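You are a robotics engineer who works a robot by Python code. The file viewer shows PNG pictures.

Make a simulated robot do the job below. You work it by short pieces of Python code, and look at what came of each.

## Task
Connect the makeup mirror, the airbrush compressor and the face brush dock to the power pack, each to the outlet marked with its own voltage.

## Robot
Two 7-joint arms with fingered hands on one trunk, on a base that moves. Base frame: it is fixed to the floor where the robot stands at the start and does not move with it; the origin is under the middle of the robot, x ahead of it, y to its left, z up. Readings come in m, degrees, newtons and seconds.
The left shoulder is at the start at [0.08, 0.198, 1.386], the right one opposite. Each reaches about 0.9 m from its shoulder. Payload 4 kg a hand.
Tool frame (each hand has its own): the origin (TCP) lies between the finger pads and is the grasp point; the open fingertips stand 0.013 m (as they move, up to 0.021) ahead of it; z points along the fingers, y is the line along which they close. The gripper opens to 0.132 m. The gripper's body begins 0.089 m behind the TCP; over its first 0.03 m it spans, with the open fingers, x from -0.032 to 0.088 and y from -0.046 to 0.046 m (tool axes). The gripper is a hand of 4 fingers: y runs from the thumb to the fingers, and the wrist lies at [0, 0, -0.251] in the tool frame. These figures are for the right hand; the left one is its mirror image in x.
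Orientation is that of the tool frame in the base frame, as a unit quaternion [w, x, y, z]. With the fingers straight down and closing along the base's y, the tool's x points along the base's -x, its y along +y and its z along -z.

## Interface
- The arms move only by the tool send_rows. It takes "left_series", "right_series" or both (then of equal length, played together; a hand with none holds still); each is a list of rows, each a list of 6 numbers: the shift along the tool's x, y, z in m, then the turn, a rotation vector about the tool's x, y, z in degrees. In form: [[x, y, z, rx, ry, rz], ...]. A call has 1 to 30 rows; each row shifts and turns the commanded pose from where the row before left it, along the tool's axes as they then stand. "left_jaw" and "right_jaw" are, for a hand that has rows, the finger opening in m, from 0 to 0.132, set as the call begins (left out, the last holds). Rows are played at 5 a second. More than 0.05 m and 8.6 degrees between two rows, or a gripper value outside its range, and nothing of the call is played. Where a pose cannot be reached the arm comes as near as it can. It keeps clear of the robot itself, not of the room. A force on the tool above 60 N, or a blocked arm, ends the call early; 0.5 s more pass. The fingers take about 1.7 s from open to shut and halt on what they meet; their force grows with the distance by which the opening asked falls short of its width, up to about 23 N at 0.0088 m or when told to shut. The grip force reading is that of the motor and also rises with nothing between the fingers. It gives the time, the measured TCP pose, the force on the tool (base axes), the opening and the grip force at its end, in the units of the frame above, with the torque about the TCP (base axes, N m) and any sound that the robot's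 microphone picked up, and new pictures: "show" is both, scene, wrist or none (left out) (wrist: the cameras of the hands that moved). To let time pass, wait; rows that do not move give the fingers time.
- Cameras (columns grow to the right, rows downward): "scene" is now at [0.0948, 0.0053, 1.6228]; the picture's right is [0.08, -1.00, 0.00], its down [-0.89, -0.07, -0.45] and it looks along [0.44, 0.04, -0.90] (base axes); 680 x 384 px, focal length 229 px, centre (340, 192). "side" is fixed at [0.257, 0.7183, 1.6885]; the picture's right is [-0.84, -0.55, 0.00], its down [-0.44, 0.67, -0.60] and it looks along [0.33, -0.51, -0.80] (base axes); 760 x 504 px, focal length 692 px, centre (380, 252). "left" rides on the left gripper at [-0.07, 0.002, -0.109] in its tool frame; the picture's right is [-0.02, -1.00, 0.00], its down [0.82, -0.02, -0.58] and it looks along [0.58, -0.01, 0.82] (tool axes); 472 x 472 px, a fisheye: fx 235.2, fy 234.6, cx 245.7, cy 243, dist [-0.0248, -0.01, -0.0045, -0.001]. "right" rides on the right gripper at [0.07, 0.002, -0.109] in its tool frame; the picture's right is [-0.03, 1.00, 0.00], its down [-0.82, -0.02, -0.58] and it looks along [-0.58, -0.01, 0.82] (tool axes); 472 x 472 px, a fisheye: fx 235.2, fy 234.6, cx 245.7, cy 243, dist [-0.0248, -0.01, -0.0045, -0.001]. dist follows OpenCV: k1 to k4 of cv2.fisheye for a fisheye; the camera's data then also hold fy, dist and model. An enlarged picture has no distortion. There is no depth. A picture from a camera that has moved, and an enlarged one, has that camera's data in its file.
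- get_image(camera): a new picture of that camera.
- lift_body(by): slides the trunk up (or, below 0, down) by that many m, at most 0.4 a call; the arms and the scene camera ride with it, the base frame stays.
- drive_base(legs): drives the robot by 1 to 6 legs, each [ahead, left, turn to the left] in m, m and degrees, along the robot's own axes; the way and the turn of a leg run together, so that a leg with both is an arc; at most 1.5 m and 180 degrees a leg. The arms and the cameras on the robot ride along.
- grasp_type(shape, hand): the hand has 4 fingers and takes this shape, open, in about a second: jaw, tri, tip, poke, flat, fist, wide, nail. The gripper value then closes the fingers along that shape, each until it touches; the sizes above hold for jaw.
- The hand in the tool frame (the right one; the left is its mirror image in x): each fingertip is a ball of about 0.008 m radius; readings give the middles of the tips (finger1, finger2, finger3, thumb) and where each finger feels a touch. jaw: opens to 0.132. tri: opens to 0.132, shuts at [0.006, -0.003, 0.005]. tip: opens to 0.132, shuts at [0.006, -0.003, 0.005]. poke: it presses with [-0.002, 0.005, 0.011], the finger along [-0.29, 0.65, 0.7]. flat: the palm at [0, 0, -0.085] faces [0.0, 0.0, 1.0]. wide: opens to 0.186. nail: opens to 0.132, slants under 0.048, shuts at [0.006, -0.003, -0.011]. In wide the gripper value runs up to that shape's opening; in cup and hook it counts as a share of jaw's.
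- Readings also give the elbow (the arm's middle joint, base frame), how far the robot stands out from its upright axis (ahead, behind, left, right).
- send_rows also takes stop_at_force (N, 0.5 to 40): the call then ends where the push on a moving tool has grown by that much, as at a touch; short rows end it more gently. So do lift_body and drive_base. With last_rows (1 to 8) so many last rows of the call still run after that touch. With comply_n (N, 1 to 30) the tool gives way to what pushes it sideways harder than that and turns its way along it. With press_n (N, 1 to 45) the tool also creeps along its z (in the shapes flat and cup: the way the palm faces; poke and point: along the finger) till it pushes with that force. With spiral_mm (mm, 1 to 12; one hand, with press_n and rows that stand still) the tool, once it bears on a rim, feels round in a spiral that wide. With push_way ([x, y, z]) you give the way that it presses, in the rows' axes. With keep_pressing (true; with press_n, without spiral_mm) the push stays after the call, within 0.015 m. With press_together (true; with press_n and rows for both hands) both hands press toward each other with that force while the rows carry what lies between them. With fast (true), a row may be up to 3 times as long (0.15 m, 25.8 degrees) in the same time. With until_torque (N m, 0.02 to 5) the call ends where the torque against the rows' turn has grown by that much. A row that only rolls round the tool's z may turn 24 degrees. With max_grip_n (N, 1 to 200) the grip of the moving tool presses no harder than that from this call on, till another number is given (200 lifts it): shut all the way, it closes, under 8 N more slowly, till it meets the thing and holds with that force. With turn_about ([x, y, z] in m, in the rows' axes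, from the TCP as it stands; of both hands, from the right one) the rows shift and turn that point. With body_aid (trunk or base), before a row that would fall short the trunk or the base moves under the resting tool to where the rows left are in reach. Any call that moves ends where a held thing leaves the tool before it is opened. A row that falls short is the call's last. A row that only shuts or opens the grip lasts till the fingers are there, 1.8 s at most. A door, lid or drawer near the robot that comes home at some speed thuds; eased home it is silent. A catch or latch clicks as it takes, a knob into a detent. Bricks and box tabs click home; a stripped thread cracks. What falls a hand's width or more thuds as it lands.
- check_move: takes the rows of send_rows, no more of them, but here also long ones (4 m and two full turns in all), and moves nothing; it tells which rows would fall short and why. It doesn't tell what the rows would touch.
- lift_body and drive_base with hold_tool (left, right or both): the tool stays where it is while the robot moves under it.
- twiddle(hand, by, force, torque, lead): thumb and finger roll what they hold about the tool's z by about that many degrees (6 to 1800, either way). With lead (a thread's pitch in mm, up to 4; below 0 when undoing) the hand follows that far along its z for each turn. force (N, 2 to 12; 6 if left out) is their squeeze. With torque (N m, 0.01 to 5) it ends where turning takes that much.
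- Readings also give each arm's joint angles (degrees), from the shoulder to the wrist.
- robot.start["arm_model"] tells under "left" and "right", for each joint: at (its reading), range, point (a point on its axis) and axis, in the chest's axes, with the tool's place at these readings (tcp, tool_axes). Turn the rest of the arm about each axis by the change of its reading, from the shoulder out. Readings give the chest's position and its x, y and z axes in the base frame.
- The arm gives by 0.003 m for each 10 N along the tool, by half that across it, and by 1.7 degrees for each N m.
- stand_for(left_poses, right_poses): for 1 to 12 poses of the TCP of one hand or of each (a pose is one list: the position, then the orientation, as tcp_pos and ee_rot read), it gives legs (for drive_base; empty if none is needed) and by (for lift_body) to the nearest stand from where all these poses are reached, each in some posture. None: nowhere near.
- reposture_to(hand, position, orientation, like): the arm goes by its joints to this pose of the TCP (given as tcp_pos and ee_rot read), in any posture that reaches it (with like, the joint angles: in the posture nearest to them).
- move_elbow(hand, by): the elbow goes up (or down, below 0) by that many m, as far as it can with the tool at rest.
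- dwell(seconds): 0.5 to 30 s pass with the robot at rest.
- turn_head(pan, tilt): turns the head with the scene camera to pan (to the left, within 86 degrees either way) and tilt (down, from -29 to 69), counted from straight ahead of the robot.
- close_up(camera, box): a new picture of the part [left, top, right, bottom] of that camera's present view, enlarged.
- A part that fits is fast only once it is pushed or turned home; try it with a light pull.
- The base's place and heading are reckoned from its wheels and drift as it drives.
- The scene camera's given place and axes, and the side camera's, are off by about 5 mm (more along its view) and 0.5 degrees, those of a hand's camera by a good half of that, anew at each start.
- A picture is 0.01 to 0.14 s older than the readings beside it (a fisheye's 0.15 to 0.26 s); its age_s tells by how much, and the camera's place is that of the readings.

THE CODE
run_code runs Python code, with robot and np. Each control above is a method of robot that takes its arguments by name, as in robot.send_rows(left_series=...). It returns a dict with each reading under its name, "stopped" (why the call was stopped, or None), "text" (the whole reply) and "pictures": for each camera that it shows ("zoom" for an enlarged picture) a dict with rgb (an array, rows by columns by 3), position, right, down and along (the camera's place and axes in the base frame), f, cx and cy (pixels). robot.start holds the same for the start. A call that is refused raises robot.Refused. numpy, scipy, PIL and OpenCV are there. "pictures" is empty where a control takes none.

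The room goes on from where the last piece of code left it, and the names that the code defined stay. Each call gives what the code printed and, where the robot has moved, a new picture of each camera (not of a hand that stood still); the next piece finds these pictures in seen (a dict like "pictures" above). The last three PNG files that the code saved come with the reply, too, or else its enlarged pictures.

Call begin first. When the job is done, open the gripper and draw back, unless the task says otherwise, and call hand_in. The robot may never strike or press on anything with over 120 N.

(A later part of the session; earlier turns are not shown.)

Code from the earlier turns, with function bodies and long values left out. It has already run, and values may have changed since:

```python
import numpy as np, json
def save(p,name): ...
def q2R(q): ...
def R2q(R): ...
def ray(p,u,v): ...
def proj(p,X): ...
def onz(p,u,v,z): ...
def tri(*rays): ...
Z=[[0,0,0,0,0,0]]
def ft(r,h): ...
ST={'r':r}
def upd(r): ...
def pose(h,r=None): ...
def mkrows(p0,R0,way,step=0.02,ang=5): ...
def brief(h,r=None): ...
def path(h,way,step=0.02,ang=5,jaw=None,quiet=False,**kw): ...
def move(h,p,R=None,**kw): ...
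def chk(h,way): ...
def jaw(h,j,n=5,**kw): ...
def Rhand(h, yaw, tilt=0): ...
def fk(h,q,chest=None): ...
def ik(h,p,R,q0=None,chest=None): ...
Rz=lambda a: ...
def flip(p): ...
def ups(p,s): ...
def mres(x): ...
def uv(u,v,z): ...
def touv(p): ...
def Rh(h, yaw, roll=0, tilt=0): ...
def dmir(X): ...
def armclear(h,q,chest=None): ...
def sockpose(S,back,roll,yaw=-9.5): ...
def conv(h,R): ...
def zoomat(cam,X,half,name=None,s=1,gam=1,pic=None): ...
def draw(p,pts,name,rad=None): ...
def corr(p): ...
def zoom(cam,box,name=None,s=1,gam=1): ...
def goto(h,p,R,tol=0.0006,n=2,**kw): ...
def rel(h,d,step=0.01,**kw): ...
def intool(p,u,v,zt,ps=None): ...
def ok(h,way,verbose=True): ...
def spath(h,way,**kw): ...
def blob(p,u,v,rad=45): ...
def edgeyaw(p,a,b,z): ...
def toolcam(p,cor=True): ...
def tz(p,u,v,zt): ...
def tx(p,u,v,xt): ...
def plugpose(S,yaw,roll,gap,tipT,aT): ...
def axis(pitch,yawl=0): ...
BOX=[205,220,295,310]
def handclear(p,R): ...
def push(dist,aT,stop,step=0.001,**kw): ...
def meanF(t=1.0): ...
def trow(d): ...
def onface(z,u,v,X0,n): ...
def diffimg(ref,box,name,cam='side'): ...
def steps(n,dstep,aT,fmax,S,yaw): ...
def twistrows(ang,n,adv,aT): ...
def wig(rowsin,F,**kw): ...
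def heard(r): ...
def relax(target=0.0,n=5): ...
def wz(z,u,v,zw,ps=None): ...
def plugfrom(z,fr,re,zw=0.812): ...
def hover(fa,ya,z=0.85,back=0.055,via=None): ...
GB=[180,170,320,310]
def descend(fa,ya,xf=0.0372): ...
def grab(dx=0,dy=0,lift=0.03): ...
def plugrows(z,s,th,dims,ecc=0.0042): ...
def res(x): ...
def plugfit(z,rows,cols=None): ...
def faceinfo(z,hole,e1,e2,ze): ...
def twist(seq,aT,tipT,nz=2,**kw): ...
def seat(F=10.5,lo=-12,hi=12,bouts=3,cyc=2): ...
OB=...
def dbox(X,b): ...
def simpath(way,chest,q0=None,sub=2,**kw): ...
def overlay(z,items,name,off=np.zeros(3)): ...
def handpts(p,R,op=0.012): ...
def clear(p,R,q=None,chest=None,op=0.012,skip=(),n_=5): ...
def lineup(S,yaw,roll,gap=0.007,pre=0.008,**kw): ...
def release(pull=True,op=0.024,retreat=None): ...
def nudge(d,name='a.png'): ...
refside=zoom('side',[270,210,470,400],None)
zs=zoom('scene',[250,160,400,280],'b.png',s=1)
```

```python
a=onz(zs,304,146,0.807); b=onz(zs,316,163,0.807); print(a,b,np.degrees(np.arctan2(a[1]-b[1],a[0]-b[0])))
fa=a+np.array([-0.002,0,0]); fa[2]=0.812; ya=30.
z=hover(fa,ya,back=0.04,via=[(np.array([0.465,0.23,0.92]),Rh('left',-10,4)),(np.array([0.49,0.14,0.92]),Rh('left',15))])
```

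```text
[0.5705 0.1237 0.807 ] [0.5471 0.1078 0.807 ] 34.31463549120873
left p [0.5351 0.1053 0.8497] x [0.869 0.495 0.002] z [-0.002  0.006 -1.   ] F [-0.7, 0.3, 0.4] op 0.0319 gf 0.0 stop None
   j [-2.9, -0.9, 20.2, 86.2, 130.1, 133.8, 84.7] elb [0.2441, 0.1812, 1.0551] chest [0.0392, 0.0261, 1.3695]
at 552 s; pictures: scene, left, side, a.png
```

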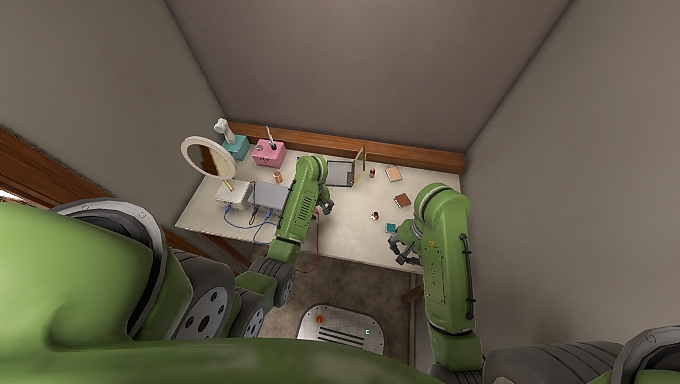

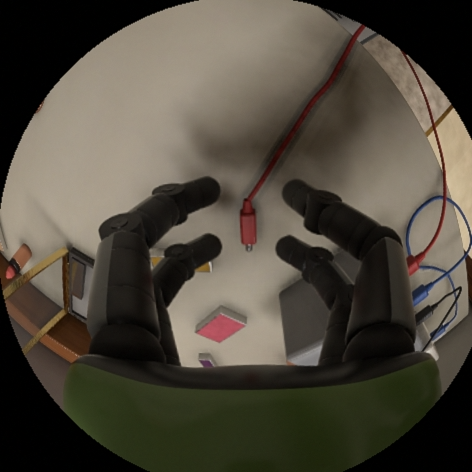

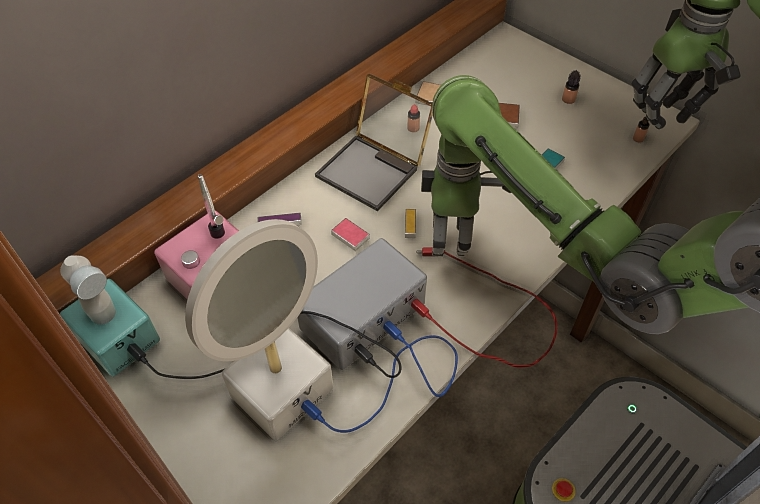

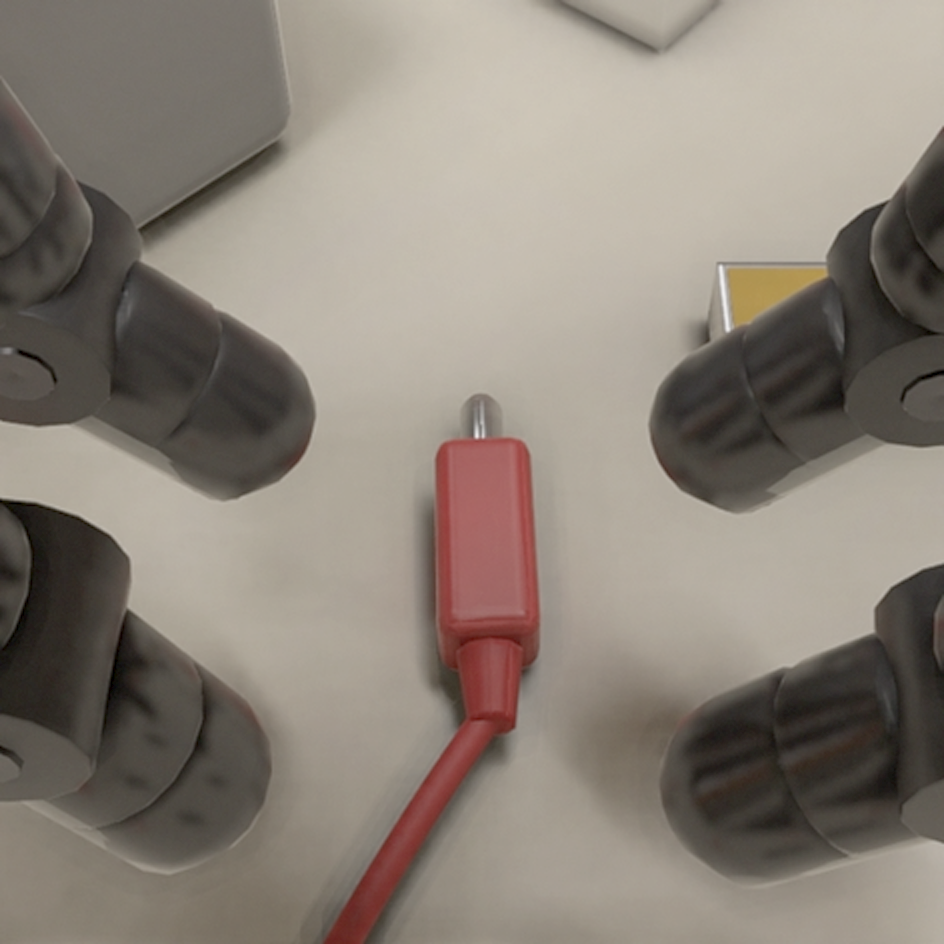

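```python
fa,ya=plugfrom(z,(482.5,440),(489,619))
jaw('left',0.038,n=3)
z=descend(fa,ya-0.8,0.0355)
```

```text
front [0.5686 0.1257 0.812 ] rear [0.5475 0.1119 0.812 ] len 0.0252 yaw 33.2
left p [0.5386 0.1046 0.8155] x [ 0.841  0.541 -0.014] z [-0.009 -0.011 -1.   ] F [0.7, 0.5, -0.1] op 0.0377 gf 0.1 stop stopped in row 8 (left hand): the force on the tool changed by as much as was asked; the commanded pose now lies on the row's line, as far along as the tool got
   j [-2.1, 2.0, 14.7, 84.3, 135.8, 126.6, 92.0] elb [0.2413, 0.1814, 1.0451] chest [0.0395, 0.0261, 1.3626]
at 556 s; pictures: scene, left, side, a.png
```

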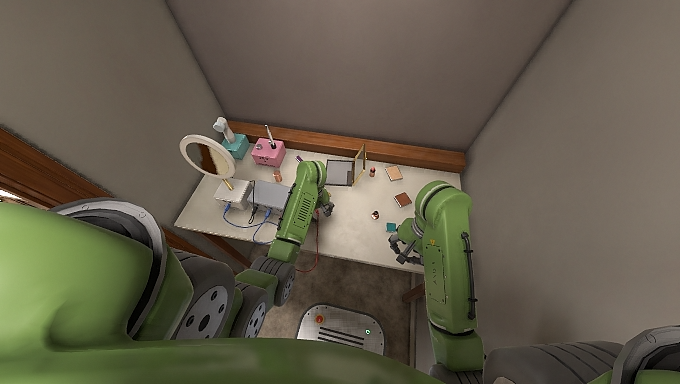

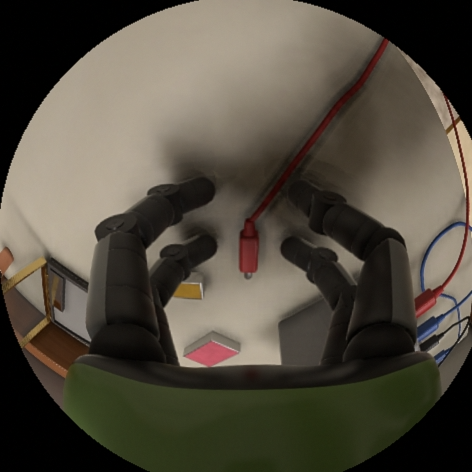

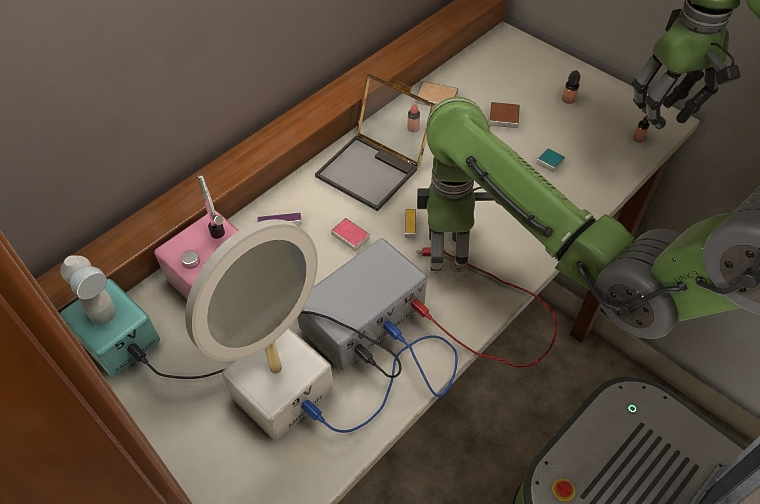

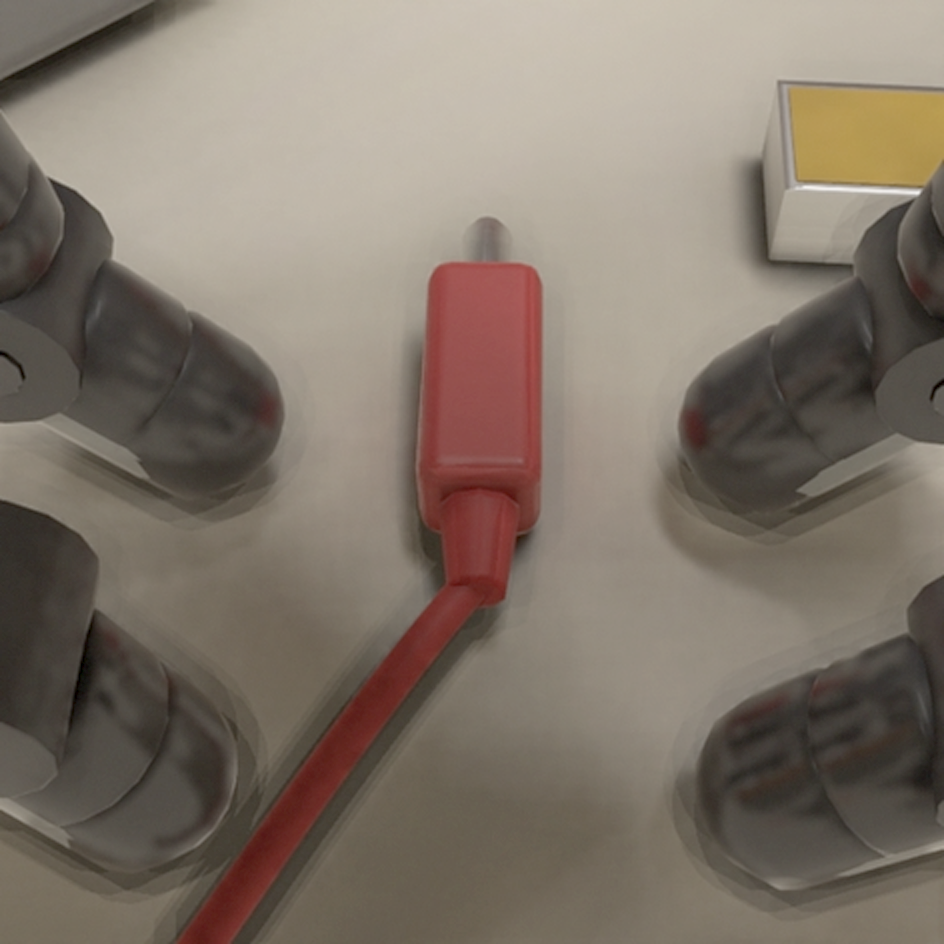

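```python
upd(robot.send_rows(left_series=[[-0.0012,0,0.0006,0,0,0]]+Z*2))
jaw('left',0.02,n=4); brief('left')
z=zoom('left',GB,'a.png',s=2,gam=0.6)
```

```text
left p [0.5384 0.1043 0.8151] x [ 0.841  0.541 -0.014] z [-0.009 -0.011 -1.   ] F [0.1, -0.4, 1.4] op 0.0205 gf 0.1 stop None
   j [-2.1, 2.0, 14.6, 84.3, 135.9, 126.3, 92.2] elb [0.2425, 0.1829, 1.043] chest [0.0393, 0.0261, 1.3627]
   >> left_touch: [-, [0.0236, 0.0175, 0.0149], [0.0232, -0.0179, 0.0153], -]
at 559 s; pictures: scene, left, side, a.png
```

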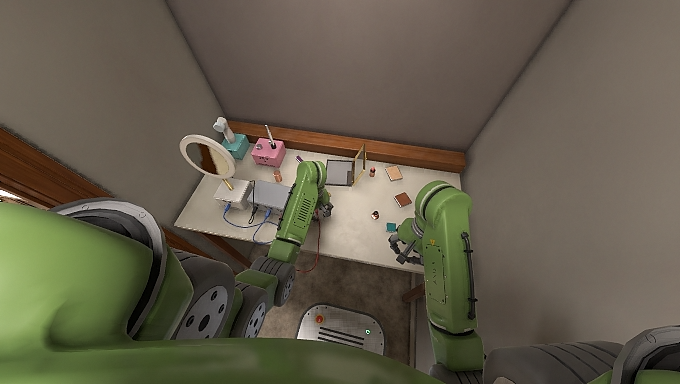

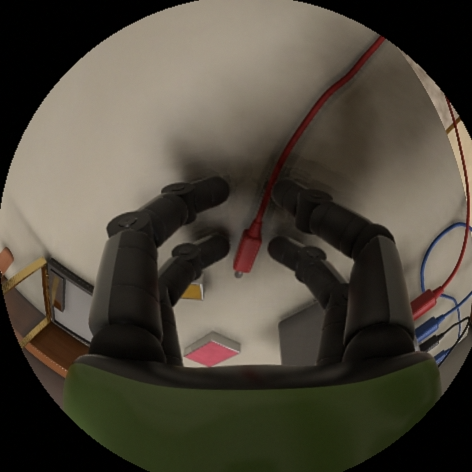

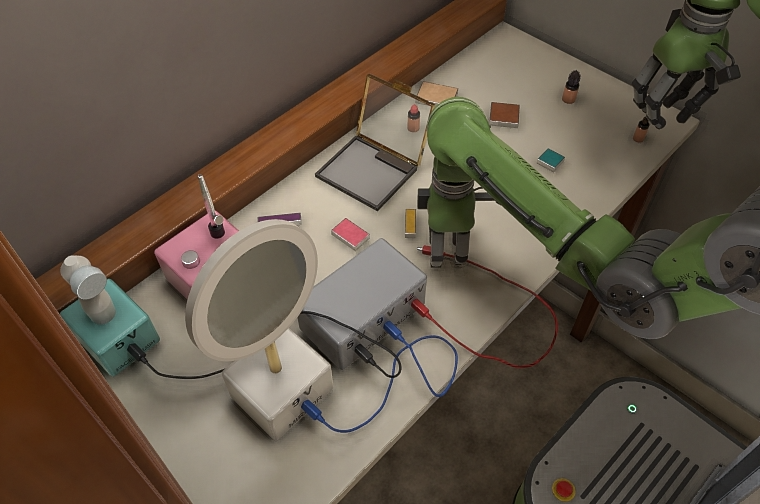

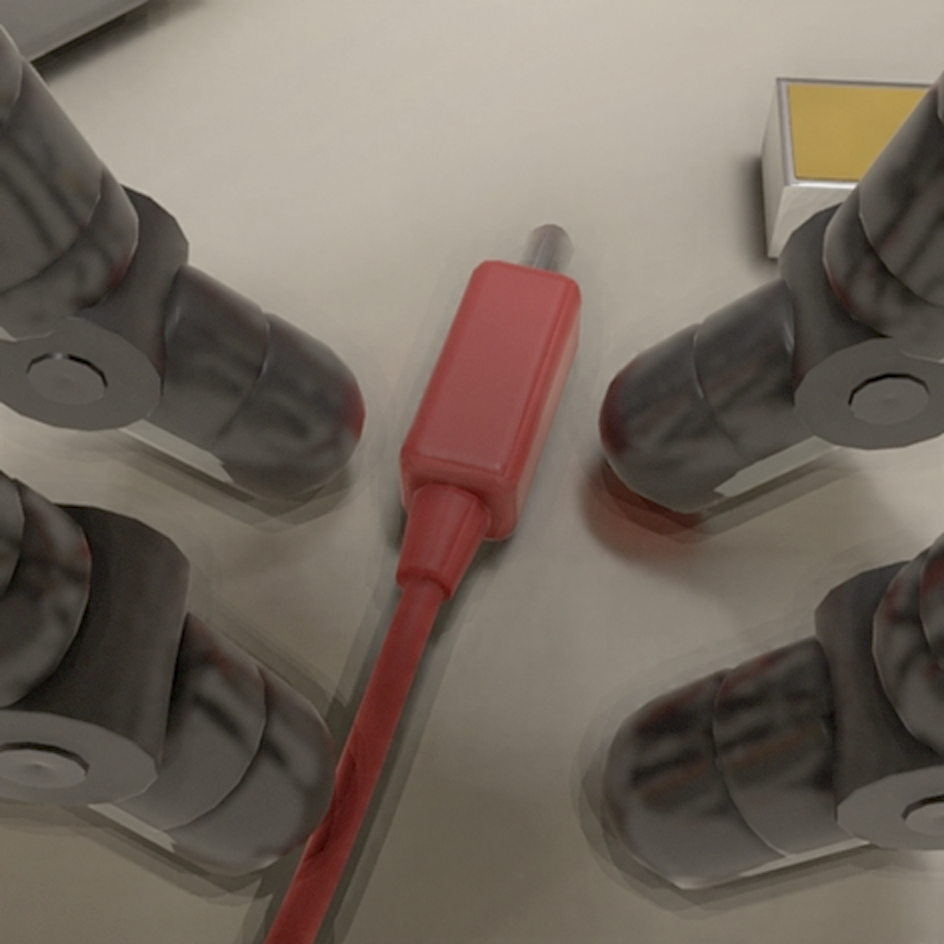

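```python
fa,ya=plugfrom(z,(528,268),(455,466))
jaw('left',0.032,n=3)
upd(robot.send_rows(left_series=[[0,0,-0.008,0,0,0]]*2))
dd=Rz(ya)@[1,0,0]; p=fa-0.0355*dd; p[2]=0.832
spath('left',[(p,Rh('left',ya))],step=0.005,ang=5)
z=zoom('left',GB,'a.png',s=2,gam=0.6)
```

```text
front [0.5709 0.1201 0.812 ] rear [0.5464 0.1121 0.812 ] len 0.0257 yaw 18.2
left p [0.5376 0.1101 0.832 ] x [0.949 0.314 0.004] z [ 0.004 -0.001 -1.   ] F [0.1, -0.4, -0.4] op 0.0312 gf 0.2 stop None
   j [-2.1, 0.1, 17.9, 87.2, 131.2, 132.6, 73.6] elb [0.244, 0.1828, 1.041] chest [0.0393, 0.0261, 1.3548]
at 562 s; pictures: scene, left, side, a.png
```

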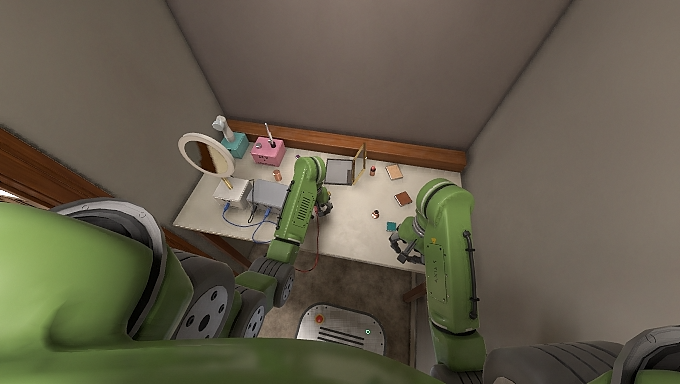

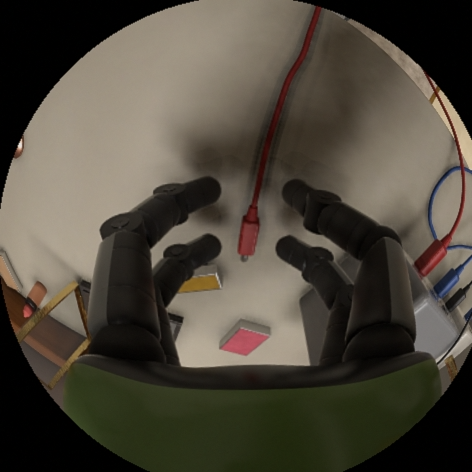

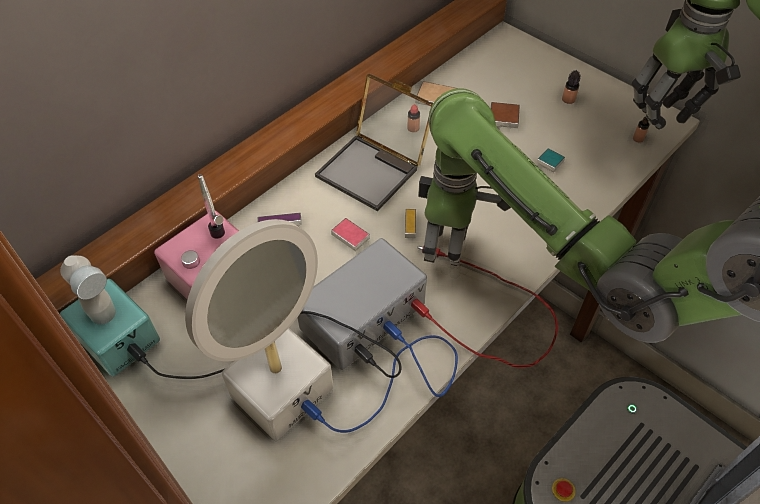

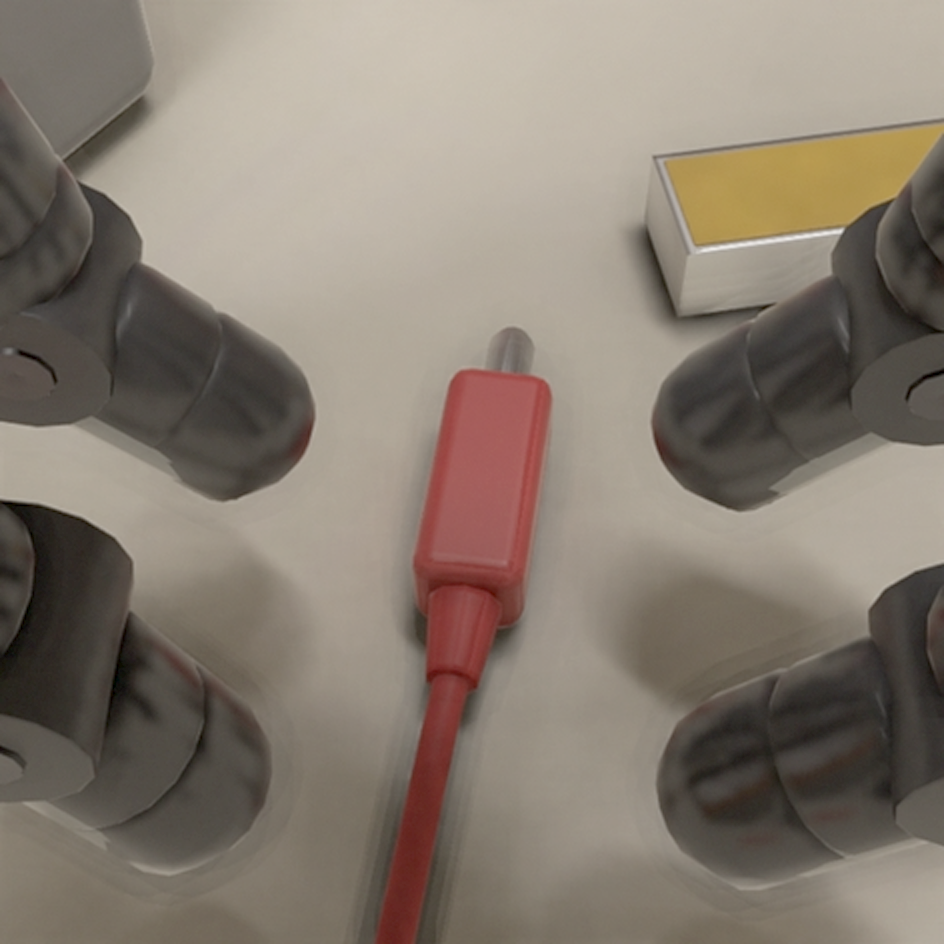

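```python
fa,ya=plugfrom(z,(502,374),(470,564))
z=descend(fa,ya+0.5,0.036)
```

```text
front [0.5721 0.1198 0.812 ] rear [0.5474 0.1145 0.812 ] len 0.0252 yaw 12.2
left p [0.5372 0.1094 0.8156] x [ 0.975  0.221 -0.017] z [-0.018  0.002 -1.   ] F [0.4, 0.1, 0.3] op 0.0312 gf 0.0 stop stopped in row 8 (left hand): the force on the tool changed by as much as was asked; the commanded pose now lies on the row's line, as far along as the tool got
   j [-1.7, 1.7, 15.6, 86.1, 132.1, 131.6, 68.2] elb [0.2436, 0.1849, 1.029] chest [0.0392, 0.026, 1.3479]
at 565 s; pictures: scene, left, side, a.png
```

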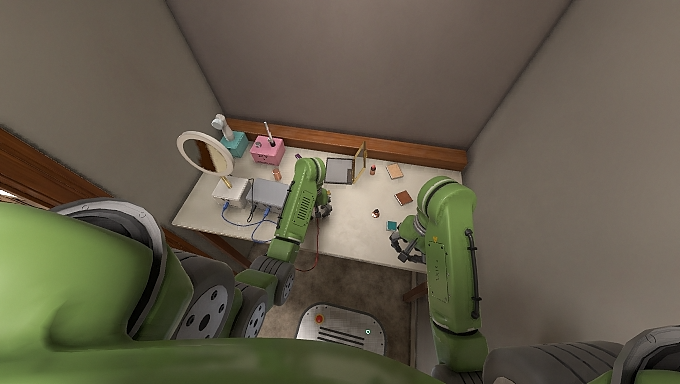

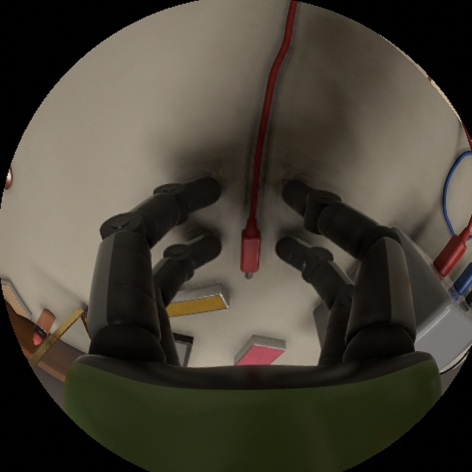

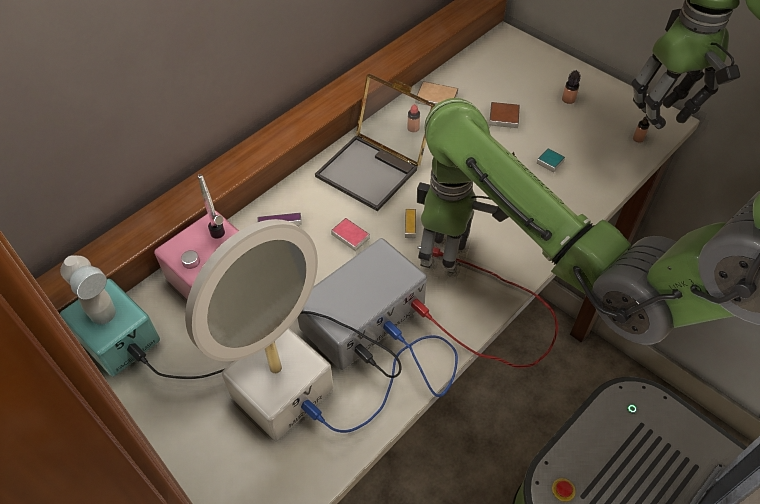

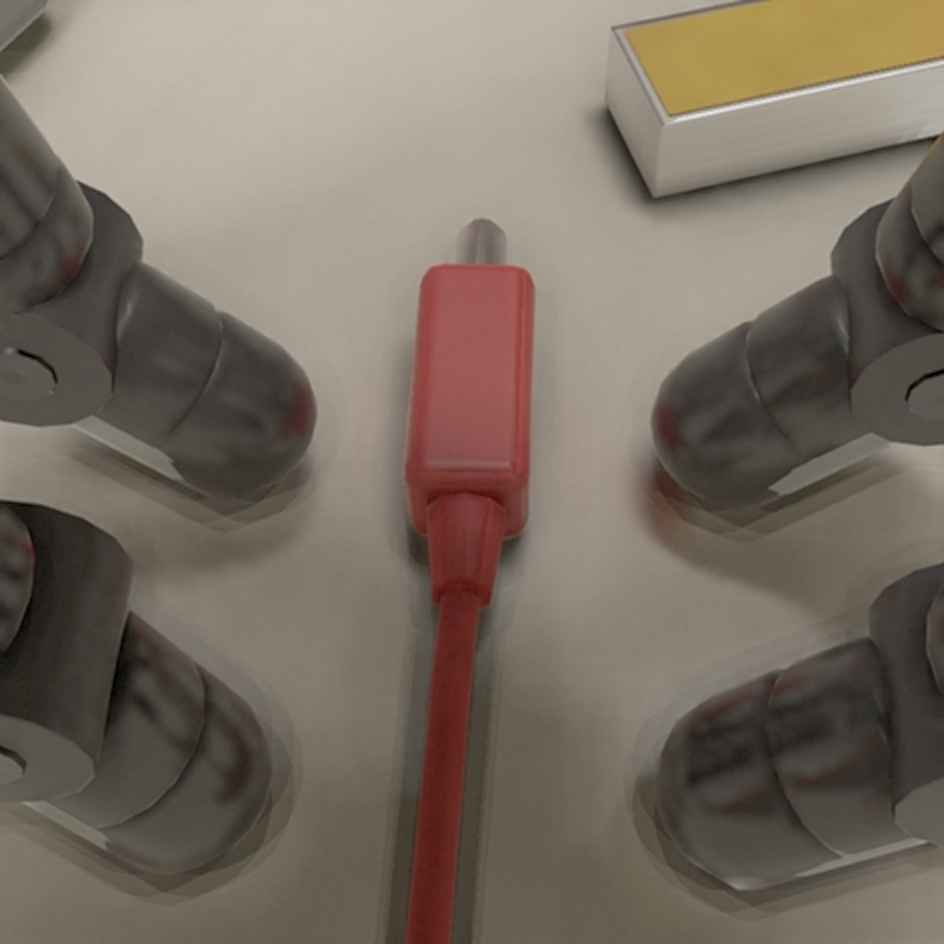

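```python
upd(robot.send_rows(left_series=[[0,0,0.0005,0,0,0]]))
z=grab(-0.0015,-0.0012)
```

```text
left p [0.534  0.1109 0.8142] x [ 0.975  0.221 -0.018] z [-0.018 -0.    -1.   ] F [0.6, -0.6, 0.9] op 0.0 gf 23.0 stop None
   j [-1.6, 1.3, 15.7, 86.5, 132.1, 131.8, 68.1] elb [0.242, 0.1801, 1.0311] chest [0.0387, 0.0259, 1.3479]
   >> left_touch: [-, [0.0196, 0.0076, 0.0057], [0.0181, -0.0051, 0.0047], -]
[[-0.0176, 0.0041, 0.006], [0.0179, 0.0106, 0.0037], [0.0184, -0.0092, 0.0053], [-0.0193, -0.0032, 0.0041]]
left p [0.5348 0.1117 0.8433] x [ 0.975  0.221 -0.015] z [-0.016  0.002 -1.   ] F [-0.3, -0.1, 0.7] op 0.0 gf 22.8 stop None
   j [-1.6, -0.2, 20.4, 88.0, 126.1, 140.2, 62.1] elb [0.2445, 0.183, 1.0353] chest [0.0388, 0.026, 1.3479]
   >> left_touch: [-, [0.0189, 0.007, 0.0055], [0.0177, -0.0059, 0.0052], -]
at 571 s; pictures: scene, left, side, a.png
```

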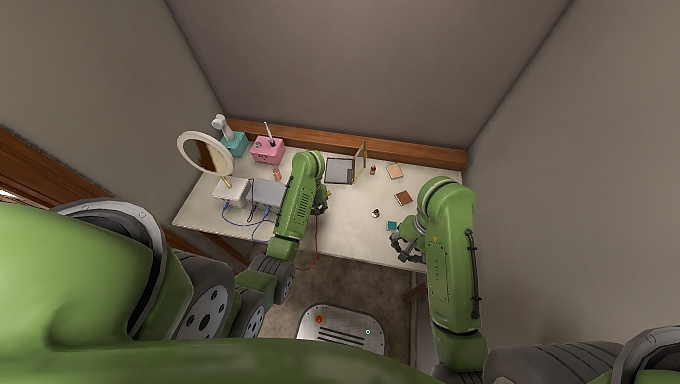

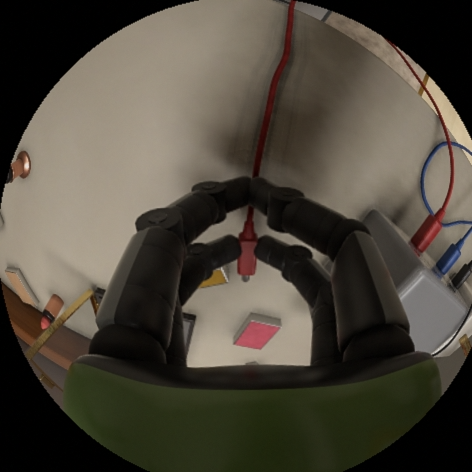

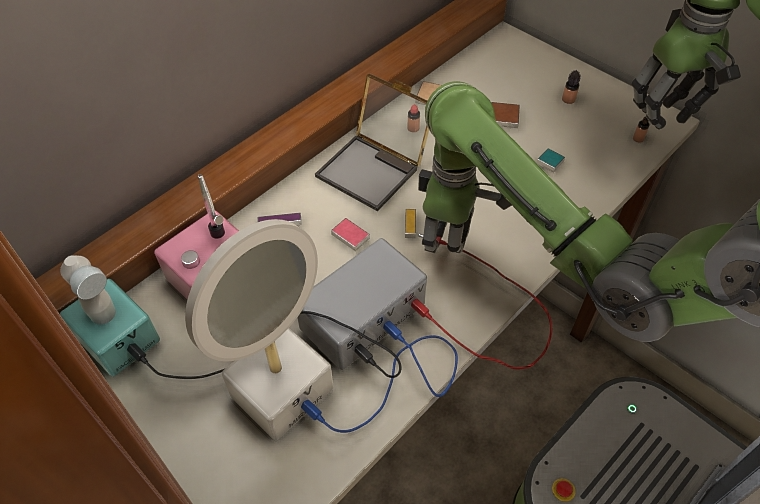

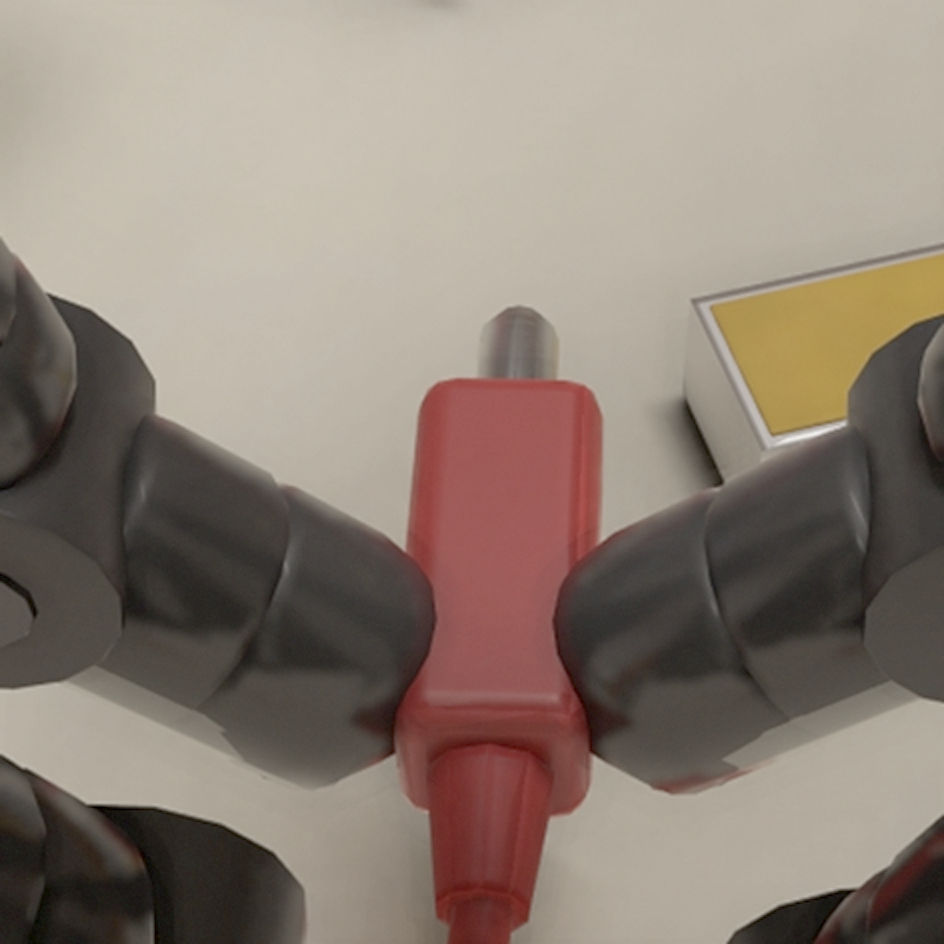

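```python
tipT,aT=plugfit(z,[306,380,812,890],(519,484))
print(OB)
print(ST['r'].keys())
print(ST['r']['text'])
```

```text
slide 0.0221 pitch -1.9 ecc 0.0041 res [ 1.4 -0.5 -2.4  1.6 -0.5] tip [0.0507 0.0012 0.0092] axis [0.9993 0.0157 0.0337]
{'mbase': (0.46, 0.557, 0.498, 0.608, 0.877), 'pack': (0.458, 0.578, 0.298, 0.47, 0.878), 'Abox': (0.697, 0.795, 0.437, 0.556, 0.877), 'Bbox': (0.697, 0.79, 0.618, 0.706, 0.877), 'airb': (0.738, 0.758, 0.456, 0.476, 1.008), 'knob': (0.715, 0.755, 0.505, 0.54, 0.89), 'brush': (0.712, 0.77, 0.635, 0.69, 0.995), 'copper': (0.635, 0.665, 0.408, 0.44, 0.842), 'post': (0.5, 0.52, 0.538, 0.558, 1.0), 'table': (0.36, 0.83, -0.4, 0.74, 0.8), 'wall': (0.2, 1, 0.745, 1, 3), 'compact': (0.63, 0.77, 0.04, 0.11, 0.9), 'cup': (0.718, 0.75, 0.456, 0.476, 0.93)}
dict_keys(['stopped', 'text', 'clock', 'left_tcp_pos', 'left_ee_rot', 'left_wrist_force', 'left_moment', 'left_opening', 'left_grip_force', 'left_shape', 'left_fingertips', 'left_touch', 'left_joint angles', 'left_elbow', 'right_tcp_pos', 'right_ee_rot', 'right_wrist_force', 'right_moment', 'right_opening', 'right_grip_force', 'right_shape', 'right_fingertips', 'right_joint angles', 'right_elbow', "left joints allow a turn about the tool's z of", 'trunk travel left (down, up)', 'robot x, y, heading', 'stands out', 'chest position', 'chest axes', 'head pan, tilt', 'pictures'])
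clock: 570.5
left_tcp_pos: [0.5348, 0.1117, 0.8433]
left_ee_rot: [-0.002, 0.994, 0.111, -0.008]
left_wrist_force: [-0.3, -0.1, 0.7]
left_moment: [0.01, 0.02, -0.02]
left_opening: 0.0
left_grip_force: 22.8
left_shape: jaw
left_fingertips: [[-0.0176, 0.0041, 0.006], [0.0179, 0.0106, 0.0037], [0.0184, -0.0092, 0.0053], [-0.0193, -0.0032, 0.0041]]
left_touch: [-, [0.0189, 0.007, 0.0055], [0.0177, -0.0059, 0.0052], -]
left_joint angles: [-1.6, -0.2, 20.4, 88.0, 126.1, 140.2, 62.1]
left_elbow: [0.2445, 0.183, 1.0353]
right_tcp_pos: [0.3368, -0.1661, 0.9977]
right_ee_rot: [-0.001, 0.337, 0.942, 0.001]
right_wrist_force: [0.1, 0.5, 0.1]
right_moment: [0.02, -0.02, 0.0]
right_opening: 0.0191
right_grip_force: 0.1
right_shape: jaw
right_fingertips: [[0.0184, 0.0181, 0.0045], [-0.0181, 0.0179, 0.0044], [-0.0184, -0.0182, 0.0049], [0.0183, -0.0182, 0.0055]]
right_joint angles: [-15.7, -59.0, 91.1, 86.1, 104.8, 165.0, 58.0]
right_elbow: [0.0507, -0.1826, 1.1396]
left joints allow a turn about the tool's z of: [250.0, -110.0]
trunk travel left (down, up): [-0.758, 0.082]
robot x, y, heading: [0.0376, 0.0289, -11.9]
stands out: [0.535, 0.275, 0.275, 0.303]
chest position: [0.0388, 0.026, 1.3479]
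chest axes: [[0.9784, -0.2066, -0.0013], [0.2066, 0.9784, 0.0], [0.0013, -0.0002, 1.0]]
head pan, tilt: [12.0, 57.9]
at 571 s; pictures: none, as the robot has not moved
```

```python
SA=np.array([0.783,0.349,0.839]); print(touv(SA))
def mkchest(x,y,hd,z): 
    return (np.array([x,y,z]),Rz(hd))
```

```text
[0.6994 0.4957 0.839 ]
at 571 s; pictures: none, as the robot has not moved
```

```python
for (dx,dy,hd) in [(0,0,-11.9),(0.06,-0.012,-11.9),(0.10,-0.021,-11.9),(0.10,-0.021,-20)]:
  for zc in (1.35,1.29):
    ch=mkchest(0.0388+dx,0.026+dy,hd,zc)
    for roll in (0,10,20,30):
        p,R=plugpose(SA,-11.3,roll,-0.009,tipT,aT)
        q,e=ik('left',p,R,q0=[20,30,30,50,125,125,20],chest=ch)
        print((dx,hd,zc),roll,q.round(0),round(e,1),clear(p,R,q,ch,op=0.012))
    print()
```

```text
(0, -11.9, 1.35) 0 [ 27.  67. -12.  19. 156.  85.  39.] 1.0 ['fore-mirror 0.002', 'fing-Abox 0.010', 'fing-copper 0.018', 'blk-cup 0.026', 'fing-knob 0.029']
(0, -11.9, 1.35) 10 [ 23.  48.   4.  31. 143.  93.  42.] 0.0 ['fing-Abox 0.010', 'fing-copper 0.013', 'blk-cup 0.020', 'fore-mirror 0.021', 'blk-airb 0.029']
(0, -11.9, 1.35) 20 [ 19.  42.   8.  36. 134.  93.  47.] 0.0 ['fing-copper 0.010', 'fing-Abox 0.010', 'blk-cup 0.016', 'fing-table 0.028', 'blk-airb 0.029']
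(0, -11.9, 1.35) 30 [ 15.  39.   8.  37. 124.  90.  55.] 0.0 ['fing-copper -0.001', 'fing-Abox 0.010', 'blk-cup 0.017', 'fing-table 0.026', 'fing-knob 0.029']

(0, -11.9, 1.29) 0 [ 27.  50.   9.  32. 146. 109.  29.] 0.0 ['fore-mirror -0.013', 'fing-Abox 0.010', 'fing-copper 0.018', 'blk-cup 0.026', 'fing-knob 0.029']
(0, -11.9, 1.29) 10 [ 23.  42.  14.  39. 136. 109.  33.] 0.0 ['fing-Abox 0.010', 'fing-copper 0.013', 'fore-mirror 0.014', 'blk-cup 0.020', 'blk-airb 0.029']
(0, -11.9, 1.29) 20 [ 19.  37.  17.  43. 128. 107.  38.] 0.0 ['fing-copper 0.010', 'fing-Abox 0.010', 'blk-cup 0.016', 'fing-table 0.028', 'blk-airb 0.029']
(0, -11.9, 1.29) 30 [ 15.  33.  17.  45. 119. 103.  43.] 0.0 ['fing-copper -0.001', 'fing-Abox 0.010', 'blk-cup 0.017', 'fing-table 0.026', 'fing-knob 0.029']

(0.06, -11.9, 1.35) 0 [ 30.  31.  17.  44. 145. 110.  26.] 0.0 ['fore-mirror -0.008', 'fing-Abox 0.010', 'fing-copper 0.018', 'blk-cup 0.026', 'fing-knob 0.029']
(0.06, -11.9, 1.35) 10 [ 26.  25.  20.  50. 137. 108.  31.] 0.0 ['fing-Abox 0.010', 'fing-copper 0.013', 'fore-mirror 0.019', 'blk-cup 0.020', 'blk-airb 0.029']
(0.06, -11.9, 1.35) 20 [ 21.  21.  20.  54. 129. 104.  37.] 0.0 ['fing-copper 0.010', 'fing-Abox 0.010', 'blk-cup 0.016', 'fing-table 0.028', 'blk-airb 0.029']
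(0.06, -11.9, 1.35) 30 [ 17.  19.  20.  55. 121. 100.  44.] 0.0 ['fing-copper -0.001', 'fing-Abox 0.010', 'blk-cup 0.017', 'fing-table 0.026', 'fing-knob 0.029']

(0.06, -11.9, 1.29) 0 [ 30.  29.  25.  48. 138. 124.  18.] 0.0 ['fore-mirror -0.013', 'fing-Abox 0.010', 'fing-copper 0.018', 'blk-cup 0.026', 'fing-knob 0.029']
(0.06, -11.9, 1.29) 10 [ 26.  23.  27.  54. 130. 121.  23.] 0.0 ['fing-Abox 0.010', 'fing-copper 0.013', 'fore-mirror 0.016', 'blk-cup 0.020', 'blk-airb 0.029']
(0.06, -11.9, 1.29) 20 [ 21.  19.  28.  58. 123. 116.  28.] 0.0 ['fing-copper 0.010', 'fing-Abox 0.010', 'blk-cup 0.016', 'fing-table 0.028', 'blk-airb 0.029']
(0.06, -11.9, 1.29) 30 [ 17.  16.  27.  60. 116. 112.  34.] 0.0 ['fing-copper -0.001', 'fing-Abox 0.010', 'blk-cup 0.017', 'fing-table 0.026', 'fing-knob 0.029']

(0.1, -11.9, 1.35) 0 [ 32.  20.  23.  53. 142. 117.  20.] 0.0 ['fore-mirror -0.006', 'fing-Abox 0.010', 'fing-copper 0.018', 'blk-cup 0.026', 'fing-knob 0.029']
(0.1, -11.9, 1.35) 10 [ 28.  15.  25.  59. 135. 113.  26.] 0.0 ['fing-Abox 0.010', 'fing-copper 0.013', 'blk-cup 0.020', 'fore-mirror 0.021', 'blk-airb 0.029']
(0.1, -11.9, 1.35) 20 [ 23.  11.  25.  63. 128. 108.  32.] 0.0 ['fing-copper 0.010', 'fing-Abox 0.010', 'blk-cup 0.016', 'fing-table 0.028', 'blk-airb 0.029']
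(0.1, -11.9, 1.35) 30 [ 18.   9.  24.  64. 120. 103.  40.] 0.0 ['fing-copper -0.001', 'fing-Abox 0.010', 'blk-cup 0.017', 'fing-table 0.026', 'fing-knob 0.029']

(0.1, -11.9, 1.29) 0 [ 32.  18.  32.  55. 134. 131.  12.] 0.0 ['fore-mirror -0.010', 'fing-Abox 0.010', 'fing-copper 0.018', 'blk-cup 0.026', 'fing-knob 0.029']
(0.1, -11.9, 1.29) 10 [ 28.  13.  33.  61. 127. 126.  17.] 0.0 ['fing-Abox 0.010', 'fing-copper 0.013', 'fore-mirror 0.019', 'blk-cup 0.020', 'blk-airb 0.029']
(0.1, -11.9, 1.29) 20 [ 23.   9.  32.  66. 121. 121.  23.] 0.0 ['fing-copper 0.010', 'fing-Abox 0.010', 'blk-cup 0.016', 'fing-table 0.028', 'blk-airb 0.029']
(0.1, -11.9, 1.29) 30 [ 18.   7.  31.  69. 114. 115.  30.] 0.0 ['fing-copper -0.001', 'fing-Abox 0.010', 'blk-cup 0.017', 'fing-table 0.026', 'fing-knob 0.029']

(0.1, -20, 1.35) 0 [ 43.  16.  26.  56. 140. 120.  16.] 0.0 ['fore-mirror -0.001', 'fing-Abox 0.010', 'fing-copper 0.018', 'blk-cup 0.026', 'fing-knob 0.029']
(0.1, -20, 1.35) 10 [ 39.  11.  27.  63. 134. 115.  22.] 0.0 ['fing-Abox 0.010', 'fing-copper 0.013', 'blk-cup 0.020', 'fore-mirror 0.026', 'blk-airb 0.029']
(0.1, -20, 1.35) 20 [ 34.   7.  27.  67. 128. 109.  29.] 0.0 ['fing-copper 0.010', 'fing-Abox 0.010', 'blk-cup 0.016', 'fing-table 0.028', 'blk-airb 0.029']
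(0.1, -20, 1.35) 30 [ 29.   4.  25.  69. 120. 103.  37.] 0.0 ['fing-copper -0.001', 'fing-Abox 0.010', 'blk-cup 0.017', 'fing-table 0.026', 'fing-knob 0.029']

(0.1, -20, 1.29) 0 [ 43.  14.  35.  58. 132. 133.   8.] 0.0 ['fore-mirror -0.004', 'fing-Abox 0.010', 'fing-copper 0.018', 'blk-cup 0.026', 'fing-knob 0.029']
(0.1, -20, 1.29) 10 [ 39.   9.  35.  65. 127. 128.  13.] 0.0 ['fing-Abox 0.010', 'fing-copper 0.013', 'blk-cup 0.020', 'fore-mirror 0.024', 'blk-airb 0.029']
(0.1, -20, 1.29) 20 [ 34.   5.  34.  70. 121. 122.  19.] 0.0 ['fing-copper 0.010', 'fing-Abox 0.010', 'blk-cup 0.016', 'fing-table 0.028', 'blk-airb 0.029']
(0.1, -20, 1.29) 30 [ 29.   2.  32.  73. 115. 115.  26.] 0.0 ['fing-copper -0.001', 'fing-Abox 0.010', 'blk-cup 0.017', 'fing-table 0.026', 'fing-knob 0.029']
at 571 s; pictures: none, as the robot has not moved
```

```python
refAll=zoom('side',[30,150,470,460],None)
P0,R0=pose('left')
way=[(P0+[0,0,0.05],Rh('left',12)),(uv(0.51,0.24,0.96),Rh('left',5,3)),(uv(0.54,0.33,0.975),Rh('left',-5,10))]
simpath([(P0,R0)]+way,None,sub=1)
print(ok('left',way))
spath('left',way,step=0.01,ang=4,stop_at_force=4)
z=zoom('left',[150,170,350,370],'a.png',s=2,gam=0.6)
```

```text
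[0.503 0.214 0.843] [ -2.  -0.  20.  88. 126. 140.  62.] 0.0 ['fing-pack 0.022', 'fing-table 0.029', 'fing-compact 0.103', 'fing-copper 0.189', 'wr-mirror 0.198']
[0.503 0.214 0.893] [ -2.  -5.  34.  86. 116. 153.  51.] 0.0 ['fing-pack 0.044', 'fing-table 0.079', 'fing-compact 0.107', 'body-mirror 0.194', 'fing-copper 0.202']
[0.51 0.24 0.96] [  0. -14.  64.  67. 104. 162.  32.] 0.0 ['fing-pack 0.079', 'fing-compact 0.145', 'fing-table 0.145', 'fing-mirror 0.164', 'fing-copper 0.210']
[0.54  0.33  0.975] [  8.  -6.  64.  58. 104. 154.  19.] 0.0 ['fing-pack 0.081', 'fing-mirror 0.082', 'fing-copper 0.156', 'fing-table 0.159', 'fing-post 0.160']
True
left p [0.5951 0.218  0.9751] x [ 0.996 -0.086 -0.005] z [ 0.009  0.169 -0.986] F [0.3, -0.4, 0.0] op 0.0 gf 23.2 stop None
   j [8.3, -5.0, 58.7, 60.8, 106.5, 151.2, 21.5] elb [0.2976, 0.1925, 1.1264] chest [0.04, 0.0256, 1.3673]
   >> left_touch: [-, [0.0188, 0.0066, 0.0046], [0.0176, -0.0048, 0.0052], -]
at 580 s; pictures: scene, left, side, a.png
```

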